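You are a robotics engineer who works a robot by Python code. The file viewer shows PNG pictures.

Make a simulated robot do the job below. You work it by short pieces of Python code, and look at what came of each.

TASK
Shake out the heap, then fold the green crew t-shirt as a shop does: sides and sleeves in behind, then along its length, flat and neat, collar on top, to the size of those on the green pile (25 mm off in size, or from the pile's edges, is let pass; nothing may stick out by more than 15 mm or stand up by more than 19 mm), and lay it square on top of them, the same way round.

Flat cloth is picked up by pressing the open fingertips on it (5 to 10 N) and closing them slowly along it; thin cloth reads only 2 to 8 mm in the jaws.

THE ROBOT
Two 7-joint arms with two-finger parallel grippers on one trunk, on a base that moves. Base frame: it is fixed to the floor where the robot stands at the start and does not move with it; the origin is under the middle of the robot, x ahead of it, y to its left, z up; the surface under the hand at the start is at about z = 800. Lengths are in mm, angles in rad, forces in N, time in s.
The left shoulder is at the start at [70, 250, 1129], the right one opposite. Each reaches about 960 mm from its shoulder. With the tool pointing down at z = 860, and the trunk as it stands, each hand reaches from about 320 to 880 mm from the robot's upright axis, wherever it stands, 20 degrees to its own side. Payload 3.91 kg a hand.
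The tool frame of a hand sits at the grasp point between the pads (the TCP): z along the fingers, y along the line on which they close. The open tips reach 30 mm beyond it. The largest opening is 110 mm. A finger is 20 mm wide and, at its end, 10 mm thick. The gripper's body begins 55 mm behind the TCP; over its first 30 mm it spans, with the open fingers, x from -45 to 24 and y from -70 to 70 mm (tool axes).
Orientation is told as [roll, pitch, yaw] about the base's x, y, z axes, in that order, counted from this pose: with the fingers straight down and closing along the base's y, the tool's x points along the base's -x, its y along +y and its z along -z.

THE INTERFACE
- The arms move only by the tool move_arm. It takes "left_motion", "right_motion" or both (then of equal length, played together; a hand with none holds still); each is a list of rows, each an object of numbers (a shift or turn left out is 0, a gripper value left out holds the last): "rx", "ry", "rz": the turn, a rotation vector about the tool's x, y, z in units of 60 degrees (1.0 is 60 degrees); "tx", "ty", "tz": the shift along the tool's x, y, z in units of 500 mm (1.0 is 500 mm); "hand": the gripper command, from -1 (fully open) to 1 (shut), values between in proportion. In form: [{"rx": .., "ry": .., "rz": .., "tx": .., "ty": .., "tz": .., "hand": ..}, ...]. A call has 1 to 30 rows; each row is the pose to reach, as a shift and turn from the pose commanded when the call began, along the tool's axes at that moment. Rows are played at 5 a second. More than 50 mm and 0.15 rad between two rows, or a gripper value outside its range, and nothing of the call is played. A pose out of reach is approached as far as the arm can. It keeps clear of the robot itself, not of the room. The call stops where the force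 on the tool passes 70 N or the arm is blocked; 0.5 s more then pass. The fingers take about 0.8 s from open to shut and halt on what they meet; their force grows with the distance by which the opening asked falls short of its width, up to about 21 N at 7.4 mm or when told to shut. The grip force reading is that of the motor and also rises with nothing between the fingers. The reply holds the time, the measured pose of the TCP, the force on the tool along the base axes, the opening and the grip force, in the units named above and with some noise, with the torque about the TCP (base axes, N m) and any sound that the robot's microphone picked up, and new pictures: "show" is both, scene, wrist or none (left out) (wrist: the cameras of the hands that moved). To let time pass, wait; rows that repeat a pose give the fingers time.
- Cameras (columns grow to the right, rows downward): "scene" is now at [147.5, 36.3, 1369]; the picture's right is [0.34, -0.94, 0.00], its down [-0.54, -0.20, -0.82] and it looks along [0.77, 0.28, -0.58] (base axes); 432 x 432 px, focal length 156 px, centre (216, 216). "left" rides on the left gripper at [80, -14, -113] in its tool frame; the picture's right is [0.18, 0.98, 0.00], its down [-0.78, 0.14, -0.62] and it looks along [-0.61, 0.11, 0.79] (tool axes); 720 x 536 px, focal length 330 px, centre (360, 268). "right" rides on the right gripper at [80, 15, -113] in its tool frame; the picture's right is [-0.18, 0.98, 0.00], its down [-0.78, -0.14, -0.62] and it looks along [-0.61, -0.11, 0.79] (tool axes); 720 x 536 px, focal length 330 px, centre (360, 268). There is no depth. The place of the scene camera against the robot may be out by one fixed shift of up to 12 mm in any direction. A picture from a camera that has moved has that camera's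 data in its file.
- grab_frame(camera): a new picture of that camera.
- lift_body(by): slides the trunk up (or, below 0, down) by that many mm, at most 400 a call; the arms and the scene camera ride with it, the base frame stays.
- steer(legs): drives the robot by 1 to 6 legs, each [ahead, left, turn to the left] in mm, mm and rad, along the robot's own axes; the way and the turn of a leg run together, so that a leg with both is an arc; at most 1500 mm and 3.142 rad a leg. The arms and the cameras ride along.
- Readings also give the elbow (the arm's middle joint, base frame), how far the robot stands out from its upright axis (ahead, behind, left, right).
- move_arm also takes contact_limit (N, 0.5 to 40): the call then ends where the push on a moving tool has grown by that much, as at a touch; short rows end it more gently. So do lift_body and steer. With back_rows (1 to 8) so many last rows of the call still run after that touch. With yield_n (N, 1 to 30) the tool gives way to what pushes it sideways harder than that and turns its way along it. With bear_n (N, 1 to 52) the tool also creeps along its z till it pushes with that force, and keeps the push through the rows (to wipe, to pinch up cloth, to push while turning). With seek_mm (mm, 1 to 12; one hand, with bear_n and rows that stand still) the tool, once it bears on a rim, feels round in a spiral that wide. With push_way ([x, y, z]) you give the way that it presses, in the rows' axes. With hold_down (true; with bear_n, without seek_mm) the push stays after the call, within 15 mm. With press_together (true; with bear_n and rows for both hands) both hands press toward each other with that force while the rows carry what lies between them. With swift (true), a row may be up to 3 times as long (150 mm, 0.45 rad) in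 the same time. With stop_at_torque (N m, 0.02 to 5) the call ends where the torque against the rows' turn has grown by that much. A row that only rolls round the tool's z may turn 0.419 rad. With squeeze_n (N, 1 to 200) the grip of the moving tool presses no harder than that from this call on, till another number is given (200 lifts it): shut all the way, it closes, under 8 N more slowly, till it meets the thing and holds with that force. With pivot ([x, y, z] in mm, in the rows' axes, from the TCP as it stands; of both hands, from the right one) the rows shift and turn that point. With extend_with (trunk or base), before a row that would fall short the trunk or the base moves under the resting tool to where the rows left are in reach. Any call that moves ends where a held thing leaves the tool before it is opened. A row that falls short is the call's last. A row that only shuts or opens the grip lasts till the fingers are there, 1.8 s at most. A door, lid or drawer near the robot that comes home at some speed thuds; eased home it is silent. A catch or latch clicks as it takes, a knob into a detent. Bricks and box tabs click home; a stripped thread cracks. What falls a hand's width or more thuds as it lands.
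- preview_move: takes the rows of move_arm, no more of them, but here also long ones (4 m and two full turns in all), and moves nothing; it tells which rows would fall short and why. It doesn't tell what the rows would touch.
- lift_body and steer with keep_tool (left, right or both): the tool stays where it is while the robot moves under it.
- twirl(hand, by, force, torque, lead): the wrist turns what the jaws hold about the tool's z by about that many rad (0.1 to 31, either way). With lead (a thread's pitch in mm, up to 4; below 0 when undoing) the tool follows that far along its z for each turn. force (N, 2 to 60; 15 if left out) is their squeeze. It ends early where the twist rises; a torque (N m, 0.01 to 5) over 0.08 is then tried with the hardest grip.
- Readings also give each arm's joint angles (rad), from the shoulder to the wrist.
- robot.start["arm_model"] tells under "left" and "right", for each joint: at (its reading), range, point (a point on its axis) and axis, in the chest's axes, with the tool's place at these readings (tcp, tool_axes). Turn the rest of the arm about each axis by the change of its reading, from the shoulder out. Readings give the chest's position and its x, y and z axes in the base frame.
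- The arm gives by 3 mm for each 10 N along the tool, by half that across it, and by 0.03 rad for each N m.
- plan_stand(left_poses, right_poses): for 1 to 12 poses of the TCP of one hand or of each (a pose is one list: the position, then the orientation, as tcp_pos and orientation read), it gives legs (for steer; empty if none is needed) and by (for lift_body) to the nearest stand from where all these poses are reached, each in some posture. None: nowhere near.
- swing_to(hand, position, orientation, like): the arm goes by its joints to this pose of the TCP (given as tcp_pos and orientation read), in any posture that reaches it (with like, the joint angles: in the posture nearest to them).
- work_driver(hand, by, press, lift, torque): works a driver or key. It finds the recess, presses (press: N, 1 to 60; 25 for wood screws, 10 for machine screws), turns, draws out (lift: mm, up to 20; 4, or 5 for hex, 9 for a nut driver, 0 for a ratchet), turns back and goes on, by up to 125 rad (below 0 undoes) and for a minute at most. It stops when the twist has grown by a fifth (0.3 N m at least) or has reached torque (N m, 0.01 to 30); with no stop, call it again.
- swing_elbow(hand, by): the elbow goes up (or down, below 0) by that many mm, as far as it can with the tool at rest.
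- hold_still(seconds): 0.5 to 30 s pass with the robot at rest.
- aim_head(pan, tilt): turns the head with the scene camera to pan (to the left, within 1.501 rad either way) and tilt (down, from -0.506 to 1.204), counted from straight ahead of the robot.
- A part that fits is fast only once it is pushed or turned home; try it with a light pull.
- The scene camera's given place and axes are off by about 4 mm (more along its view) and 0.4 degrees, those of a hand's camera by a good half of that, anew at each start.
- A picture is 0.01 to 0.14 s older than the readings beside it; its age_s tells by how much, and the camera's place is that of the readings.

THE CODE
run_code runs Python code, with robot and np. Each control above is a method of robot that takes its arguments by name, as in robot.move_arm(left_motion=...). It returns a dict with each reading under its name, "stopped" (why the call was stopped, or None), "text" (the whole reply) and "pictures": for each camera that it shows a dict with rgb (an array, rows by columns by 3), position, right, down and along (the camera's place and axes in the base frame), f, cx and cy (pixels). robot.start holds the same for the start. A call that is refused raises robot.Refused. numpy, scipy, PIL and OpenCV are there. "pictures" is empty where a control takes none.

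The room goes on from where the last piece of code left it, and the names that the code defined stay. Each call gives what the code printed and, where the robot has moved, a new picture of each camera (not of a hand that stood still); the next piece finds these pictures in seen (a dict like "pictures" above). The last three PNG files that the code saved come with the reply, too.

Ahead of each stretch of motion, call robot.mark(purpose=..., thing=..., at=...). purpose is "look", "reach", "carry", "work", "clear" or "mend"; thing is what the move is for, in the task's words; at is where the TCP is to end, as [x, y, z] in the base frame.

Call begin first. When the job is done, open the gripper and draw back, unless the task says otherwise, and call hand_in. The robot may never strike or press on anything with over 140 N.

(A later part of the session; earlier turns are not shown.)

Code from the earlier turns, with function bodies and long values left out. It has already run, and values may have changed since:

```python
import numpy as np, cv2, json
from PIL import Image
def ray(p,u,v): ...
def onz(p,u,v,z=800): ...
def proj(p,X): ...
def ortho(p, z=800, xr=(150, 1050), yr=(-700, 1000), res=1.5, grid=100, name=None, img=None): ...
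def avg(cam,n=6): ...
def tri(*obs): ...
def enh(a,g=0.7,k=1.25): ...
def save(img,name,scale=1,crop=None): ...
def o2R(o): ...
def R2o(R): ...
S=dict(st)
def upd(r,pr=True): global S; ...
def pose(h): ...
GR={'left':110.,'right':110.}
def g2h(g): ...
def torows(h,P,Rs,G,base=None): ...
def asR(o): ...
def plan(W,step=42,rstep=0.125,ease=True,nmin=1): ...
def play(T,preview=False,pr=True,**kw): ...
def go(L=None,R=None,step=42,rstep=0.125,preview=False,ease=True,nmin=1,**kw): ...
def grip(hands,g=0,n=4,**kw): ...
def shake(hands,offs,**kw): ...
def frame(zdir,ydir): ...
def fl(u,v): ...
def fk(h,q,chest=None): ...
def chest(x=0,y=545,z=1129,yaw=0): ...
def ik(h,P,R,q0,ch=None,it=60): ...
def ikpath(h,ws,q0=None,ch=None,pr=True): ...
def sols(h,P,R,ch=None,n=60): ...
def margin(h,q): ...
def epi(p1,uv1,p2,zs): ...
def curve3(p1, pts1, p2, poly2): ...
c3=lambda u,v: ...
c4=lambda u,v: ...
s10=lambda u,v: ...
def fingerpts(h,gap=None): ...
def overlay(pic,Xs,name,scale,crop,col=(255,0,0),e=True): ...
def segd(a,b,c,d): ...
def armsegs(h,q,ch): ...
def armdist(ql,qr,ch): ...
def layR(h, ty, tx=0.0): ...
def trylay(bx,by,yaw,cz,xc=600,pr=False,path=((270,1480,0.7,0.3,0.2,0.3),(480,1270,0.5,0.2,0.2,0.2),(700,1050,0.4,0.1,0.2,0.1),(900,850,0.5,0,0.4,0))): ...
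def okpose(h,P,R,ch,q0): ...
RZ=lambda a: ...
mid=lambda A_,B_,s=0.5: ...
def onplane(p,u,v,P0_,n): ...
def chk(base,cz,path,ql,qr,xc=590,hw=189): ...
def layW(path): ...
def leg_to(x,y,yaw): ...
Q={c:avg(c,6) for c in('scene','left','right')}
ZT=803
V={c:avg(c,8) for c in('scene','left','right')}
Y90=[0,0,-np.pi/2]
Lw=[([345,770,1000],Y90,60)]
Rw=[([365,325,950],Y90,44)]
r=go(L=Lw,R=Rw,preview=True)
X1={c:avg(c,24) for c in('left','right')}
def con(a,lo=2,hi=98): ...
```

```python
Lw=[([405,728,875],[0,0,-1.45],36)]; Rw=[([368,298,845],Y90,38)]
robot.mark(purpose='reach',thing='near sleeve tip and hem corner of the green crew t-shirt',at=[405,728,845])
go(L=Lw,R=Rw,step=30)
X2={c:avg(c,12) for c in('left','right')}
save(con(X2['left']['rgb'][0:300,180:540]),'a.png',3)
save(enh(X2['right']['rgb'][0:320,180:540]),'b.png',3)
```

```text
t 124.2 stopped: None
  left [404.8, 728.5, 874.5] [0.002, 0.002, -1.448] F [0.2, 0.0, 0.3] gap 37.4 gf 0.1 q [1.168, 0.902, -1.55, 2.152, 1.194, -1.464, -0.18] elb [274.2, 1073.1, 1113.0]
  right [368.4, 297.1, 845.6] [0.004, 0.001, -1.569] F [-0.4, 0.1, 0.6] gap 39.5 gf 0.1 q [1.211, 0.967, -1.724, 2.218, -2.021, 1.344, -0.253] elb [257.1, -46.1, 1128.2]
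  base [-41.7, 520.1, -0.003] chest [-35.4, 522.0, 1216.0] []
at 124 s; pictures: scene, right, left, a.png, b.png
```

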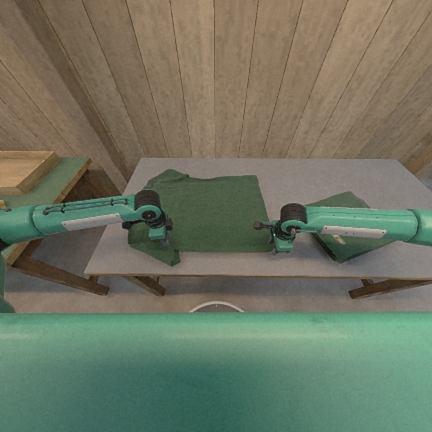

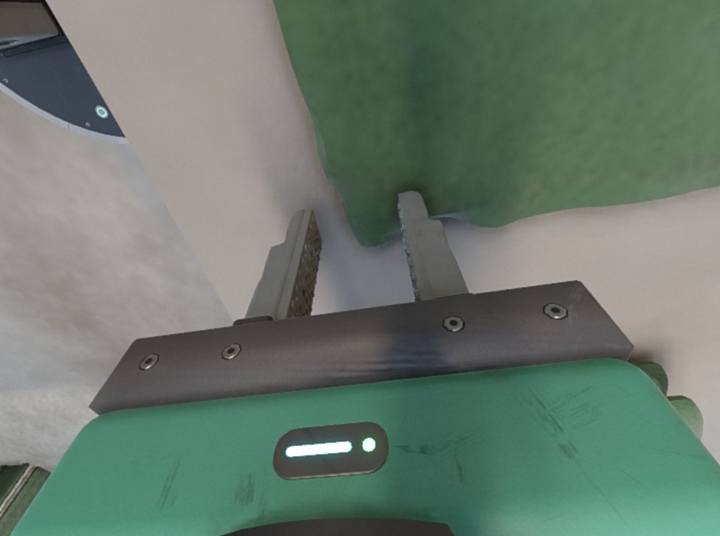

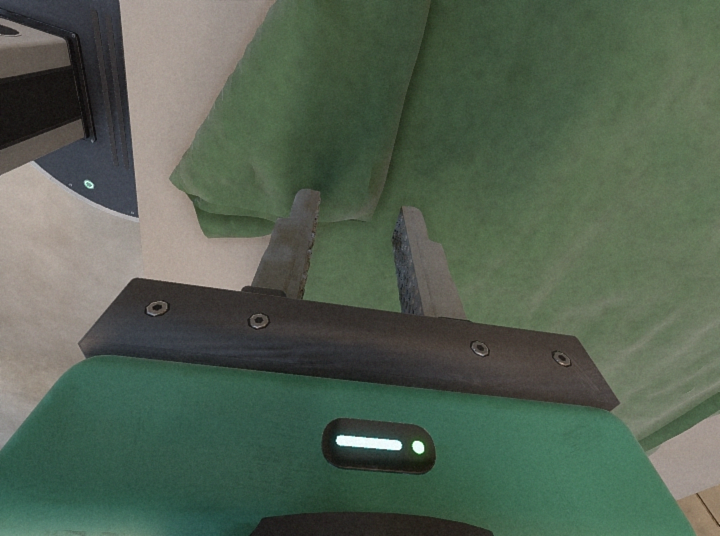

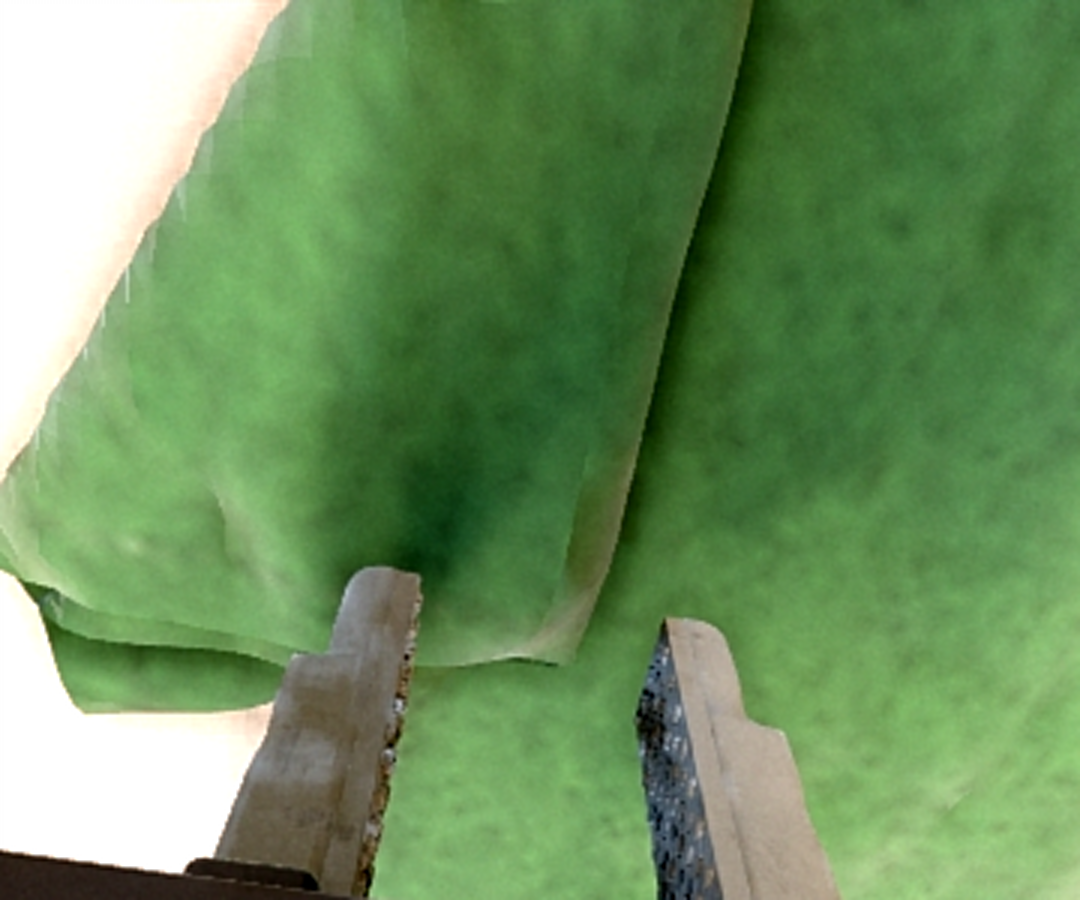

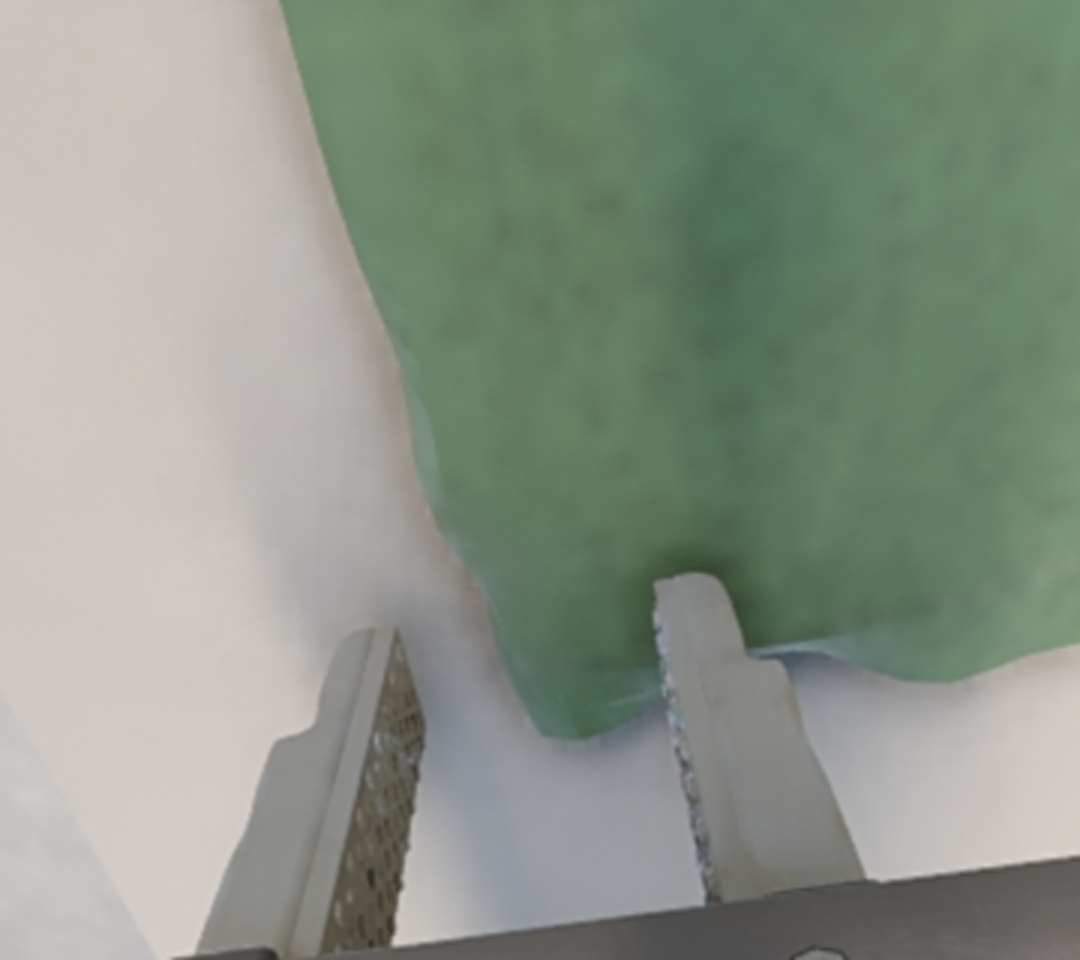

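```python
import matplotlib; matplotlib.use('Agg')
import matplotlib.pyplot as plt
def warp(p,z,xr,yr,res):
    xs=np.arange(xr[1],xr[0],-res); ys=np.arange(yr[1],yr[0],-res); X,Y=np.meshgrid(xs,ys,indexing='ij')
    uv=proj(p,np.stack([X,Y,np.full_like(X,z,dtype=float)],-1)).astype(np.float32)
    g=np.log(np.asarray(p['rgb'],np.float32).mean(2)+5)
    ok=(uv[...,0]>1)&(uv[...,0]<g.shape[1]-1)&(uv[...,1]>1)&(uv[...,1]<g.shape[0]-1)
    return cv2.remap(g,uv[...,0]-0.5,uv[...,1]-0.5,cv2.INTER_LINEAR,borderMode=cv2.BORDER_REPLICATE),ok
def sweep(p1,p2,xr,yr,zs,res=1.0,win=7,hp=5,lp=0.9):
    C=[]
    for z in zs:
        a,oa=warp(p1,z,xr,yr,res); b,ob=warp(p2,z,xr,yr,res)
        f=lambda i:np.clip(cv2.GaussianBlur(i,(0,0),lp/res)-cv2.GaussianBlur(i,(0,0),hp/res),-0.03,0.03)
        a=f(a); b=f(b); G=lambda i:cv2.GaussianBlur(i,(0,0),win/res)
        C.append(np.where(oa&ob,G(a*b)/np.sqrt(G(a*a)*G(b*b)+1e-14),-1))
    C=np.array(C); return np.array(zs)[C.argmax(0)],C.max(0)
def showh(Z,Cm,xr,yr,name,thr=0.45,vr=None):
    plt.figure(figsize=(11,9)); plt.imshow(np.where(Cm>thr,Z,np.nan),extent=(yr[1],yr[0],xr[0],xr[1]),cmap='turbo',vmin=None if vr is None else vr[0],vmax=None if vr is None else vr[1]); plt.colorbar(); plt.grid(alpha=.3); plt.tight_layout(); plt.savefig(name,dpi=90); plt.close()
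xr=(290,520); yr=(640,820)
Z,Cm=sweep(X1['left'],X2['left'],xr,yr,np.arange(790,835,0.5)); showh(Z,Cm,xr,yr,'a.png',vr=(795,830))
print('T',tri((X1['left'],290+890/7,140+438/7),(X2['left'],180+572/3,664/3)))
print('fold',tri((X1['left'],290+103/7,140+342/7),(X2['left'],169.5,179)))
print('C',tri((X1['left'],290+232/7,140+578/7),(X2['left'],180+80/3,712/3)))
xr=(330,470); yr=(255,380)
Z,Cm=sweep(X1['right'],X2['right'],xr,yr,np.arange(790,835,0.5)); showh(Z,Cm,xr,yr,'b.png',vr=(795,830))
```

```text
Traceback (most recent call last):
  File "code51", line 2, in <module>
    import matplotlib; matplotlib.use('Agg')
    ^^^^^^^^^^^^^^^^^
ModuleNotFoundError: No module named 'matplotlib'
at 124 s; pictures: none, as the robot has not moved
```

```python
def warp(p,z,xr,yr,res):
    xs=np.arange(xr[1],xr[0],-res); ys=np.arange(yr[1],yr[0],-res); X,Y=np.meshgrid(xs,ys,indexing='ij')
    uv=proj(p,np.stack([X,Y,np.full_like(X,z,dtype=float)],-1)).astype(np.float32)
    g=np.log(np.asarray(p['rgb'],np.float32).mean(2)+5)
    ok=(uv[...,0]>1)&(uv[...,0]<g.shape[1]-1)&(uv[...,1]>1)&(uv[...,1]<g.shape[0]-1)
    return cv2.remap(g,uv[...,0]-0.5,uv[...,1]-0.5,cv2.INTER_LINEAR,borderMode=cv2.BORDER_REPLICATE),ok
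def sweep(p1,p2,xr,yr,zs,res=1.0,win=7,hp=5,lp=0.9):
    C=[]
    for z in zs:
        a,oa=warp(p1,z,xr,yr,res); b,ob=warp(p2,z,xr,yr,res)
        f=lambda i:np.clip(cv2.GaussianBlur(i,(0,0),lp/res)-cv2.GaussianBlur(i,(0,0),hp/res),-0.03,0.03)
        a=f(a); b=f(b); G_=lambda i:cv2.GaussianBlur(i,(0,0),win/res)
        C.append(np.where(oa&ob,G_(a*b)/np.sqrt(G_(a*a)*G_(b*b)+1e-14),-1))
    C=np.array(C); return np.array(zs)[C.argmax(0)],C.max(0)
def showh(Z,Cm,xr,yr,name,thr=0.45,vr=(795,835),step=20):
    res=(xr[1]-xr[0])/Z.shape[0]; sc=min(1000/Z.shape[1],1000/Z.shape[0])
    im=cv2.applyColorMap(np.clip((Z-vr[0])/(vr[1]-vr[0])*255,0,255).astype(np.uint8),cv2.COLORMAP_TURBO)[...,::-1].copy(); im[Cm<thr]=128
    im=cv2.resize(im,None,fx=sc,fy=sc,interpolation=cv2.INTER_NEAREST)
    for x in range(int(np.ceil(xr[0]/step))*step+step,xr[1],step):
        r=int((xr[1]-x)/res); cv2.putText(im,str(x),(0,int(r*sc)),0,0.45,(255,255,255),1)
        for y in range(int(np.ceil(yr[0]/step))*step+step,yr[1],step):
            c=int((yr[1]-y)/res)
            if Cm[r,c]>thr: cv2.putText(im,'%d'%round(Z[r,c]-800),(int(c*sc)-8,int(r*sc)+5),0,0.5,(0,0,0),2)
    for y in range(int(np.ceil(yr[0]/step))*step+step,yr[1],step): cv2.putText(im,str(y),(int((yr[1]-y)/res*sc)-14,12),0,0.42,(255,255,255),1)
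    Image.fromarray(im).save(name)
xr=(290,520); yr=(640,820)
Z,Cm=sweep(X1['left'],X2['left'],xr,yr,np.arange(790,835,0.5)); showh(Z,Cm,xr,yr,'a.png',vr=(795,830),step=15)
print('T',tri((X1['left'],290+890/7,140+438/7),(X2['left'],180+572/3,664/3)))
print('fold',tri((X1['left'],290+103/7,140+342/7),(X2['left'],169.5,179)))
print('C',tri((X1['left'],290+232/7,140+578/7),(X2['left'],180+80/3,712/3)))
xr=(330,470); yr=(255,380)
Z,Cm=sweep(X1['right'],X2['right'],xr,yr,np.arange(790,835,0.5)); showh(Z,Cm,xr,yr,'b.png',vr=(795,830),step=10)
```

```text
T (array([421.3, 700. , 788.7]), [0.6, 0.6])
fold (array([302.6, 707.4, 815.6]), [0.6, 0.6])
C (array([324.1, 676.1, 819. ]), [0.0, 0.0])
at 124 s; pictures: a.png, b.png
```

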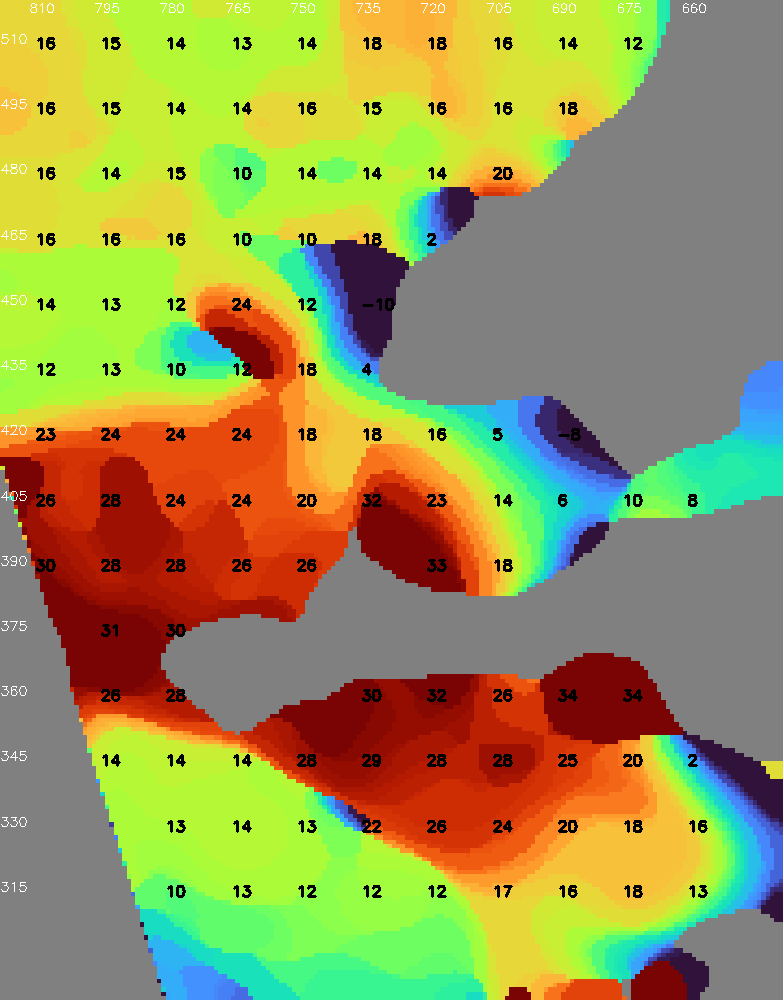

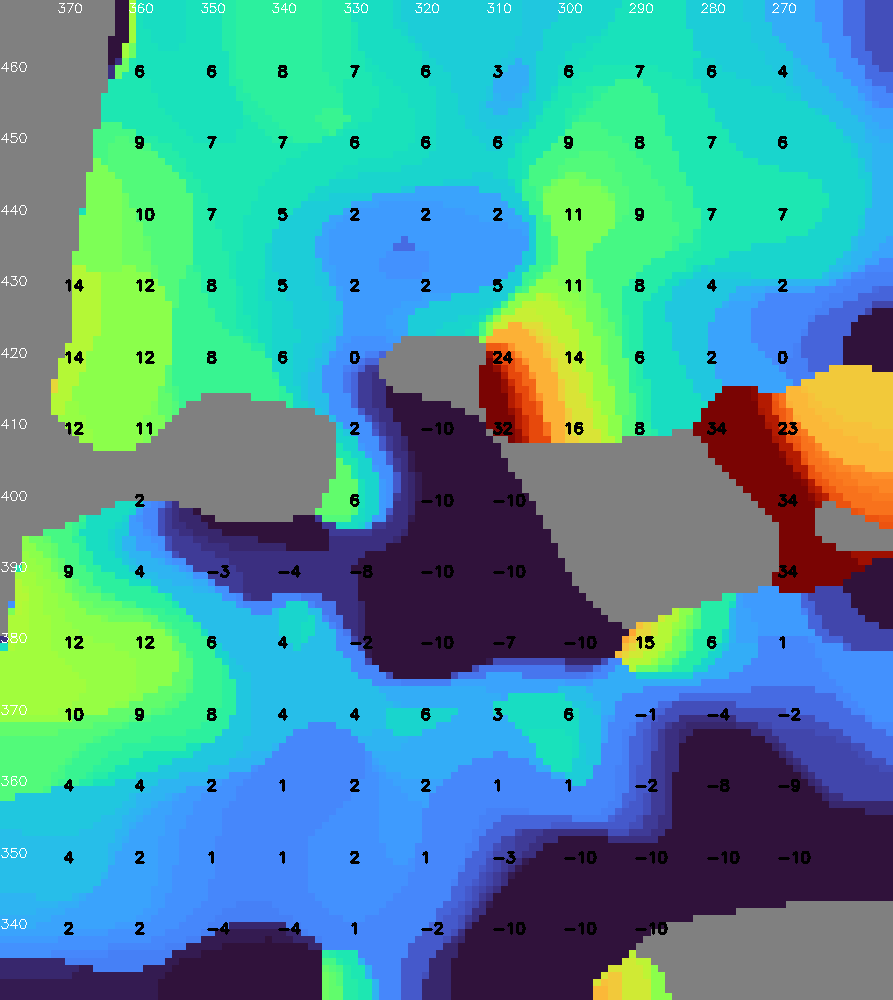

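```python
def pinch(hands,force=6,wait=5,n=6,shift=None,**kw):
    # press, then close slowly; shift[h]=+1/-1 keeps the finger on that side of tool y still
    m={}
    for h in hands:
        g0=GR[h]; s=0 if not shift else shift.get(h,0)
        rows=[dict(hand=g2h(g0))]*wait
        for i in range(n):
            g=g0*(1-(i+1)/n); rows=rows+[dict(hand=g2h(g),ty=float(s*(g0-max(g,5))/2/500))]
        rows=rows+[rows[-1]]
        m[h+'_motion']=rows; GR[h]=0
    return upd(robot.move_arm(**m,bear_n=force,**kw))
def tiltR(yaw,tx=0.,ty=0.):
    # tool with this yaw whose fingers lean toward +x by tx and toward +y by ty
    return frame((np.tan(tx),np.tan(ty),-1),o2R([0,0,yaw])[:,1])
robot.mark(purpose='reach',thing='near sleeve tip and hem corner of the green crew t-shirt',at=[406,732,838])
go(L=[([406,732,848],tiltR(-1.47,-0.04),37)],R=[([369,299,839],Y90,38)],step=15)
r=pinch(['right'],6); print(r['text'][-300:])
X3={c:avg(c,6) for c in('left','right')}
save(enh(X3['right']['rgb'][0:320,180:540]),'b.png',3)
save(con(X3['left']['rgb'][0:300,180:540]),'a.png',3)
```

```text
t 125.3 stopped: None
  left [406.0, 731.4, 848.4] [-0.047, 0.002, -1.469] F [0.6, -0.1, 0.0] gap 37.4 gf 0.0 q [1.133, 0.89, -1.564, 2.093, 1.204, -1.435, -0.241] elb [272.9, 1070.1, 1102.9]
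  right [369.1, 299.1, 838.3] [-0.003, 0.0, -1.574] F [-0.3, -0.2, 0.3] gap 39.5 gf 0.1 q [1.199, 0.955, -1.728, 2.203, -2.026, 1.339, -0.25] elb [258.9, -43.0, 1122.9]
  base [-41.7, 520.1, -0.003] chest [-35.4, 522.0, 1216.0] []
t 133.0 stopped: None
  left [406.2, 731.5, 848.6] [-0.045, 0.003, -1.469] F [0.4, -0.2, 0.2] gap 37.4 gf 0.2 q [1.133, 0.89, -1.564, 2.091, 1.204, -1.435, -0.241] elb [273.9, 1070.1, 1103.1]
  right [369.2, 299.2, 830.4] [0.005, 0.0, -1.572] F [0.7, -0.4, 5.8] gap 6.0 gf 1.9 q [1.185, 0.949, -1.733, 2.194, -2.051, 1.328, -0.248] elb [258.8, -42.1, 1119.0]
  base [-41.7, 520.1, -0.003] chest [-35.6, 522.1, 1216.0] []
[3.84, -2.967]
trunk travel left (down, up): [-651.0, 289.0]
robot x, y, heading: [-41.7, 520.1, -0.003]
stands out: [500.0, 290.0, 620.0, 640.0]
chest position: [-35.6, 522.1, 1216.0]
chest axes: [[1.0, -0.0013, -0.0031], [0.0013, 1.0, -0.0001], [0.0031, 0.0001, 1.0]]
head pan, tilt: [0.002, 0.948]
at 133 s; pictures: scene, right, left, b.png, a.png
```

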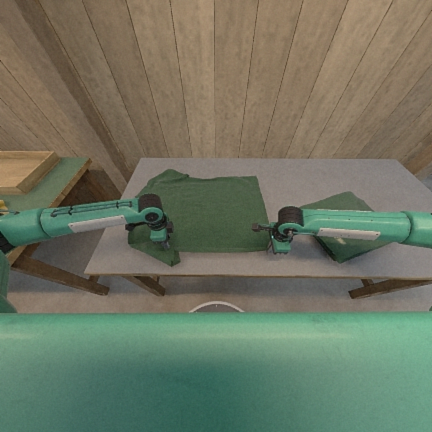

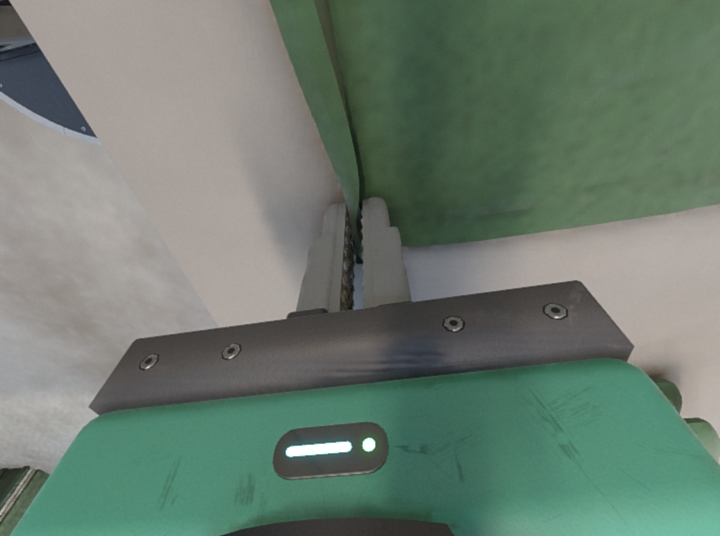

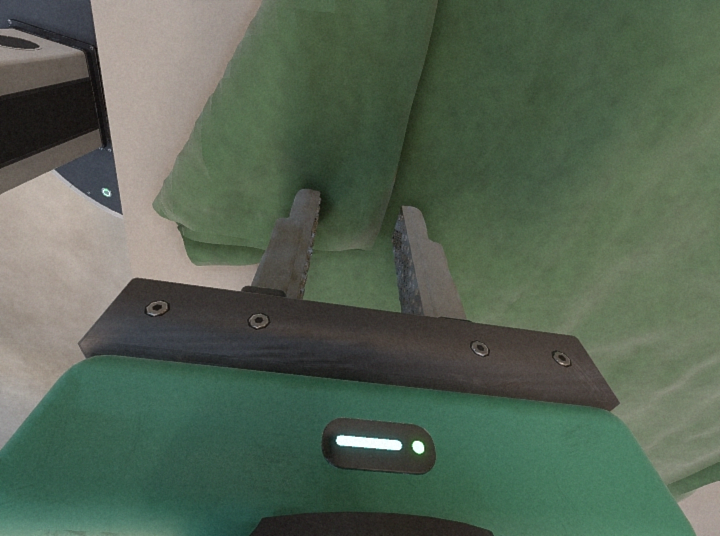

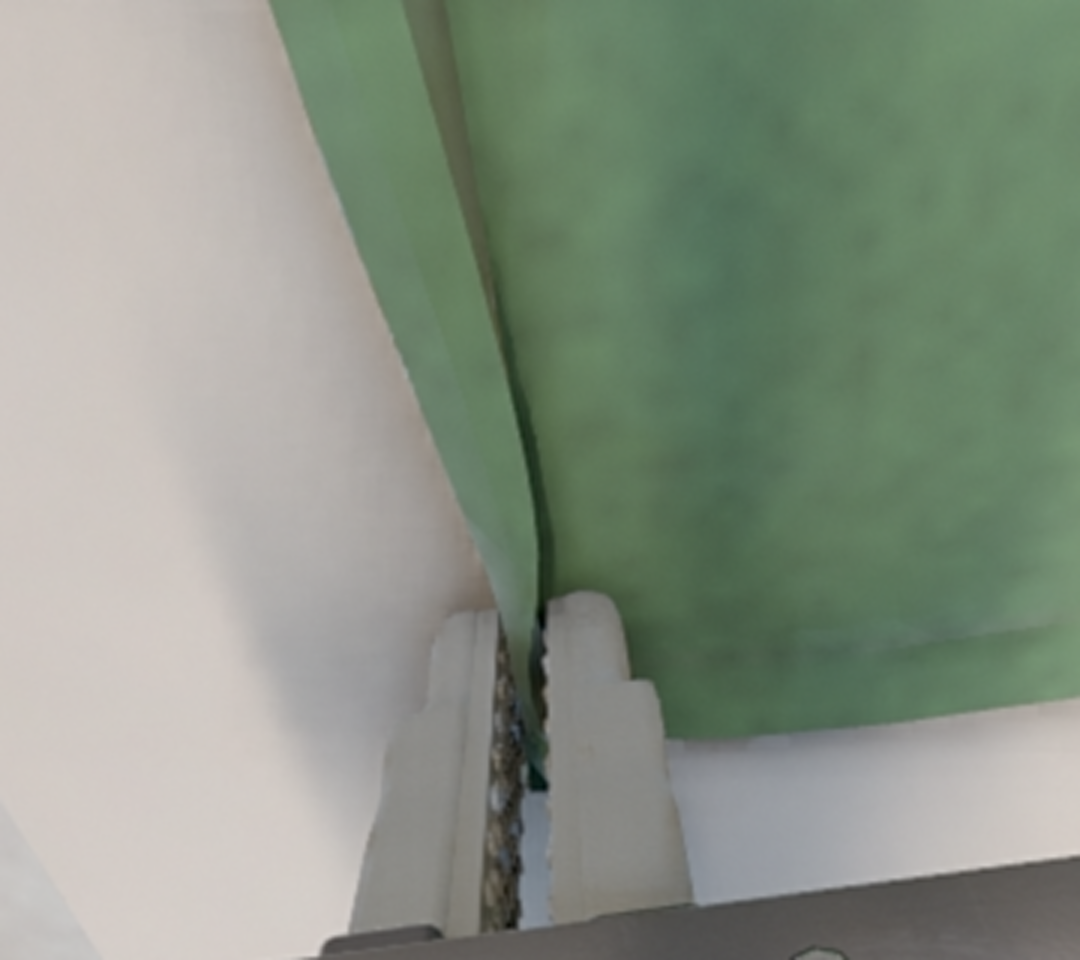

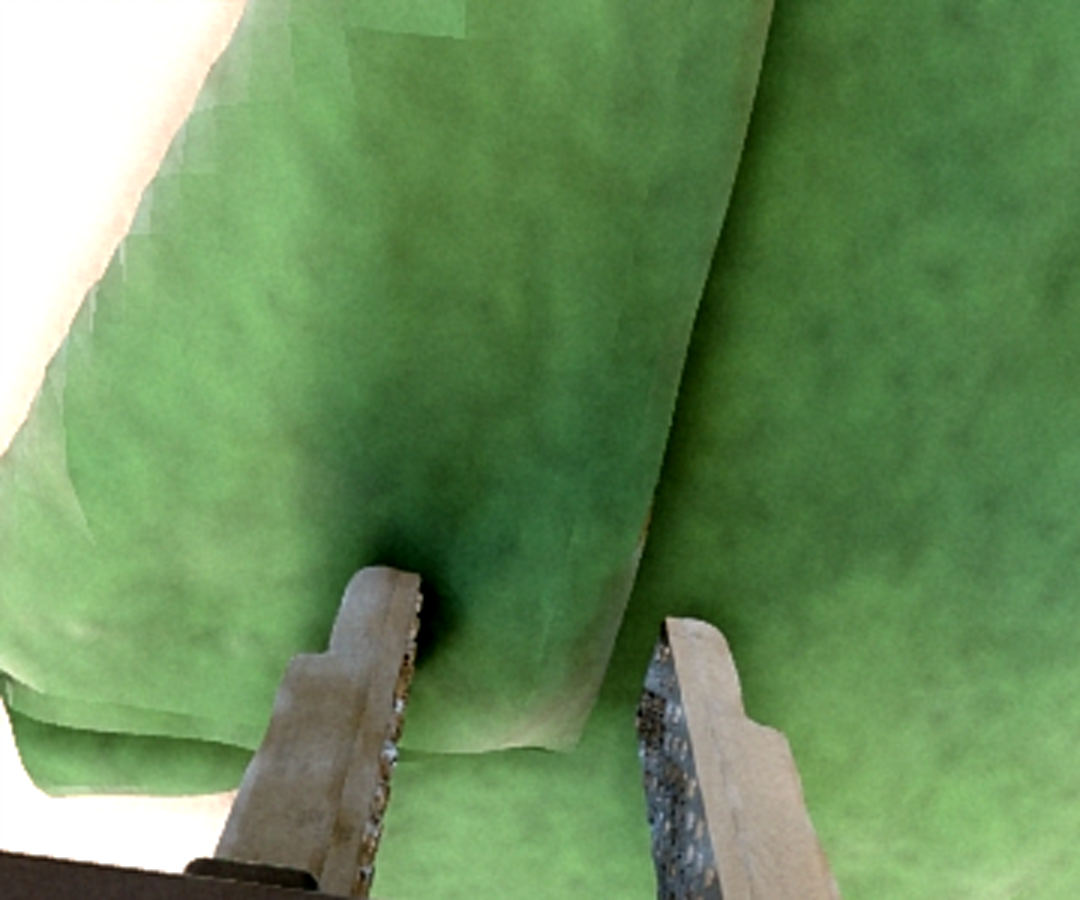

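```python
print({k:S[k] for k in('clock','left_tcp_pos','left_finger_gap','right_tcp_pos','right_finger_gap')},GR)
robot.mark(purpose='reach',thing='near sleeve tip of the green crew t-shirt',at=[392,731,836])
r=pinch(['left'],3,wait=4,shift={'left':-1})
X4={c:avg(c,6) for c in('left','right')}
save(con(X4['left']['rgb'][0:320,180:540]),'a.png',3)
save(enh(X4['right']['rgb'][0:320,180:540]),'b.png',3)
```

```text
{'clock': 133.0, 'left_tcp_pos': [406.2, 731.5, 848.6], 'left_finger_gap': 37.4, 'right_tcp_pos': [369.2, 299.2, 830.4], 'right_finger_gap': 6.0} {'left': 37.0, 'right': 0}
t 136.2 stopped: None
  left [390.2, 730.1, 840.0] [-0.042, 0.002, -1.47] F [0.9, -0.3, 2.1] gap 2.3 gf 21.2 q [1.107, 0.899, -1.576, 2.126, 1.166, -1.424, -0.211] elb [268.0, 1072.0, 1097.8]
  right [368.9, 299.4, 830.4] [-0.002, 0.0, -1.572] F [0.3, -0.4, 6.2] gap 2.9 gf 21.1 q [1.185, 0.948, -1.731, 2.19, -2.042, 1.33, -0.25] elb [259.9, -42.1, 1118.9]
  base [-41.7, 520.1, -0.003] chest [-35.8, 522.1, 1216.0] []
at 136 s; pictures: scene, right, left, a.png, b.png
```

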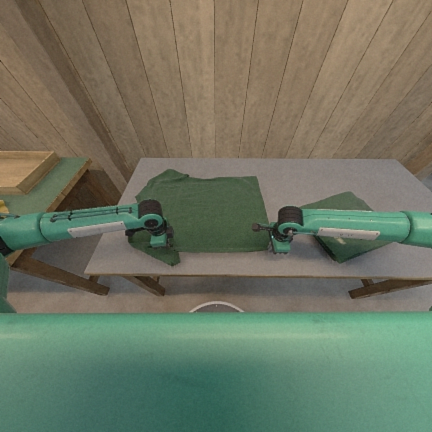

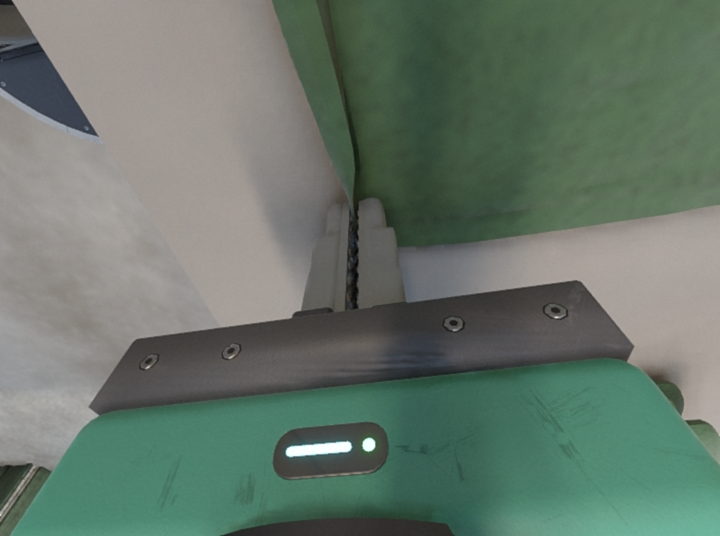

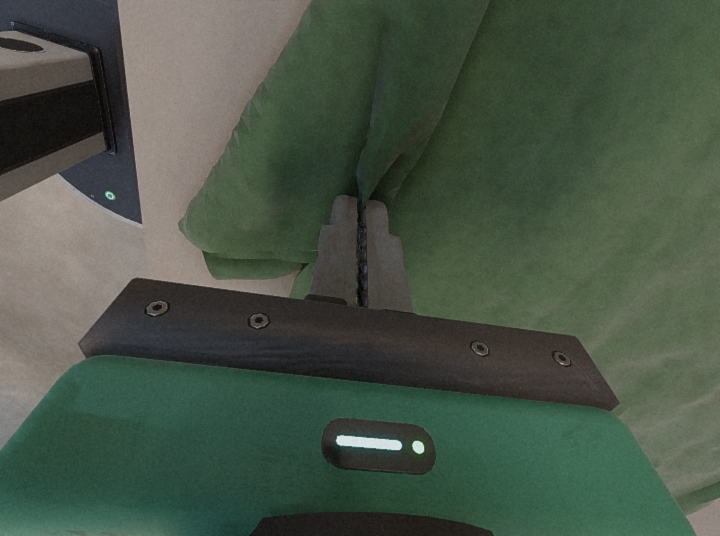

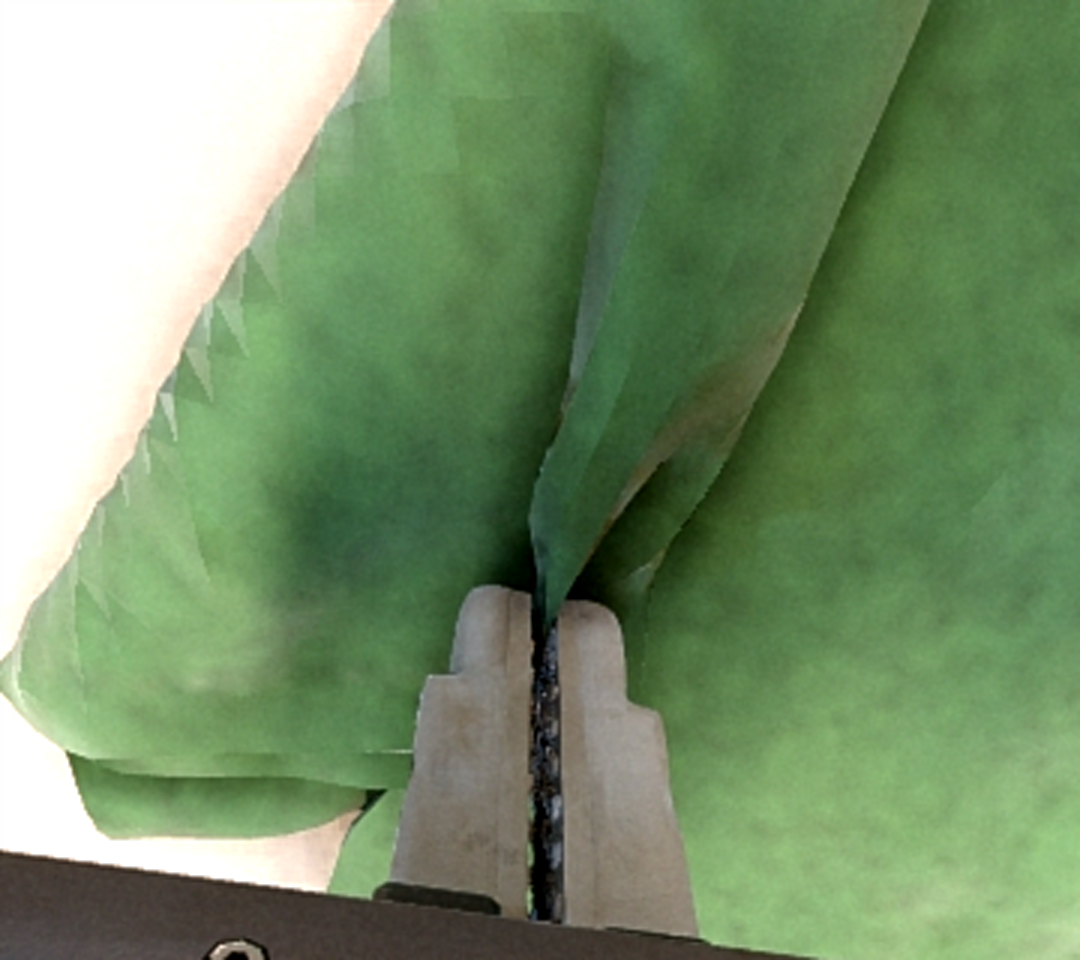

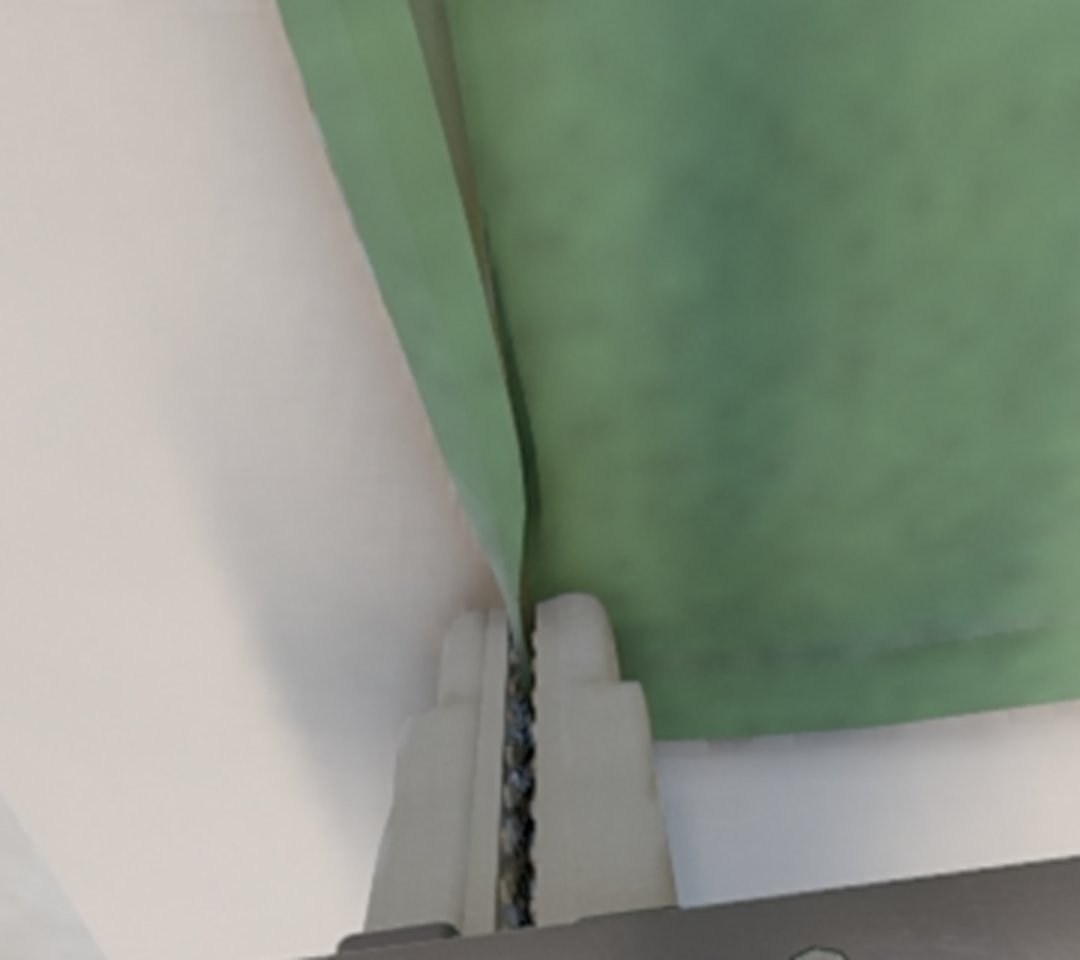

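```python
robot.mark(purpose='work',thing='fold in the near side and sleeve of the green crew t-shirt',at=[500,770,955])
go(L=[([402,738,895],[0,0,-1.35],0),([490,768,955],[0,0,-1.0],0)],
   R=[([380,298,858],Y90,0),([440,296,890],tiltR(-np.pi/2,-0.12),0)],step=20)
def look(name='a.png',cams=('left','right'),n=8,z=None,xr=(250,1020),yr=(150,1050),res=0.9):
    P={c:avg(c,n) for c in('scene',)+tuple(cams)}
    ortho(P['scene'],z=ZT+4 if z is None else z,xr=xr,yr=yr,res=res,img=enh(P['scene']['rgb']),name=name); return P
Y1=look()
```

```text
t 138.8 stopped: None
  left [489.9, 767.7, 954.2] [0.0, 0.002, -0.996] F [0.1, -0.1, -0.3] gap 2.3 gf 21.4 q [1.288, 0.915, -1.408, 1.969, 1.386, -1.58, 0.044] elb [282.0, 1076.8, 1146.9]
  right [439.7, 296.1, 887.8] [-0.114, 0.0, -1.575] F [-0.2, 0.3, 0.4] gap 2.6 gf 20.7 q [1.306, 0.89, -1.627, 2.004, -1.735, 1.452, -0.442] elb [287.8, -26.8, 1145.0]
  base [-41.7, 520.1, -0.003] chest [-34.8, 522.2, 1215.8] []
at 140 s; pictures: scene, right, left, a.png
```

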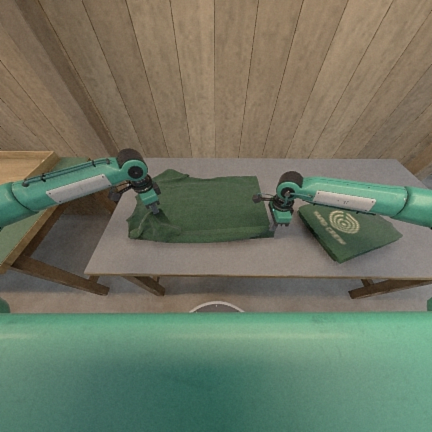

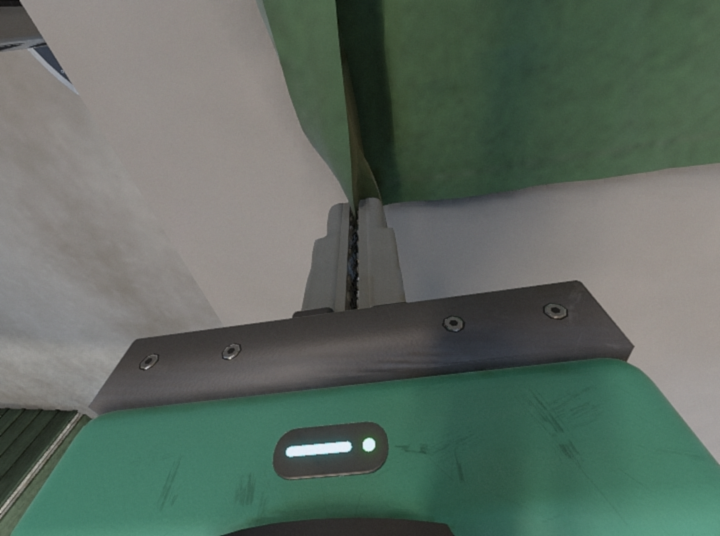

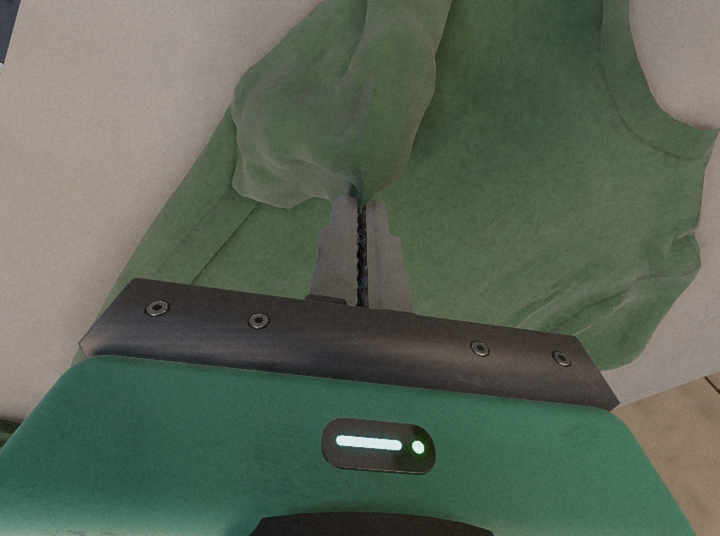

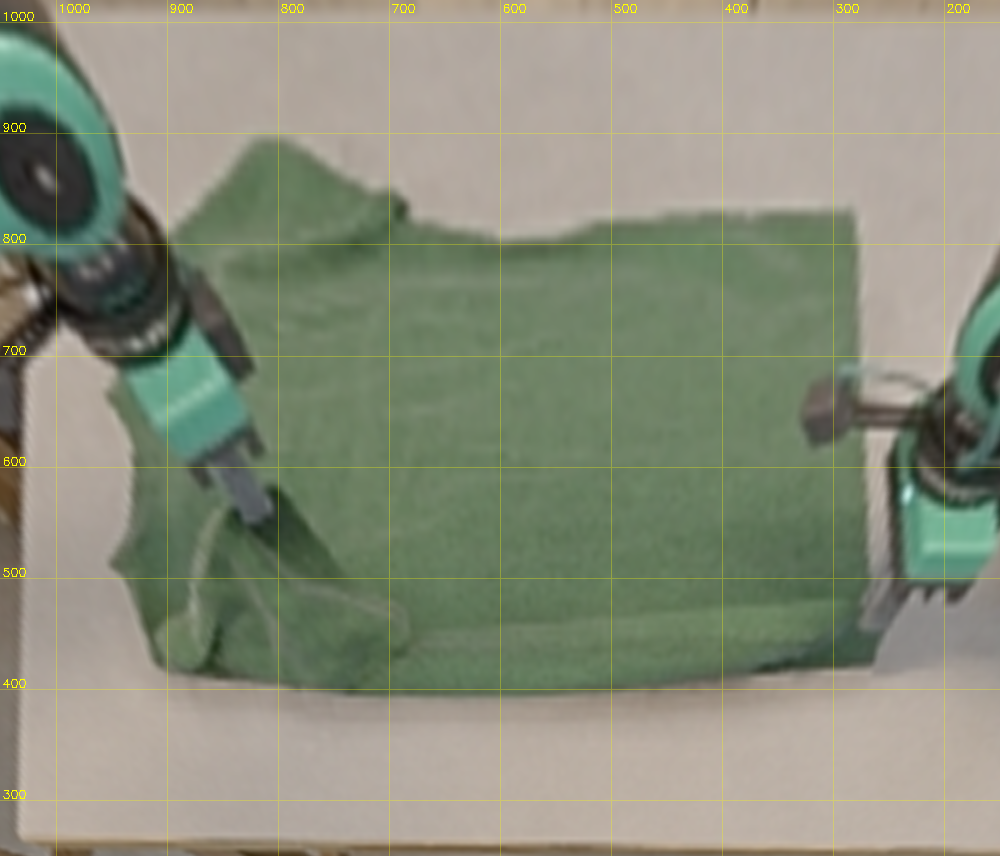

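```python
robot.mark(purpose='work',thing='fold in the near side and sleeve of the green crew t-shirt',at=[635,787,862])
go(L=[([575,780,925],[0,0,-0.8],0),([632,785,864],[0,0,-0.65],0)],
   R=[([495,295,875],tiltR(-np.pi/2,-0.3),0),([532,295,846],tiltR(-np.pi/2,-0.42),0)],step=18)
Y2=look()
o1=ortho(Y2['left'],z=ZT+10,xr=(400,800),yr=(600,1000),res=0.6,grid=50,img=enh(Y2['left']['rgb'],0.6,1.35))
o2=ortho(Y2['right'],z=ZT+3,xr=(400,800),yr=(200,500),res=0.6,grid=50,img=enh(Y2['right']['rgb'],0.6,1.25))
save(np.hstack([o1,o2]),'b.png')
```

```text
t 142.2 stopped: None
  left [632.1, 784.6, 864.1] [0.002, 0.002, -0.656] F [-0.1, 0.1, -0.3] gap 2.3 gf 20.8 q [1.211, 0.679, -1.408, 1.389, 1.306, -1.454, 0.049] elb [336.1, 1006.9, 1105.1]
  right [531.9, 295.3, 845.4] [-0.42, -0.007, -1.571] F [0.2, 0.7, 0.3] gap 2.6 gf 20.8 q [1.288, 0.642, -1.637, 1.433, -1.473, 1.604, -0.778] elb [348.9, 48.0, 1122.1]
  base [-41.7, 520.1, -0.003] chest [-33.8, 522.4, 1215.5] []
at 142 s; pictures: scene, right, left, a.png, b.png
```

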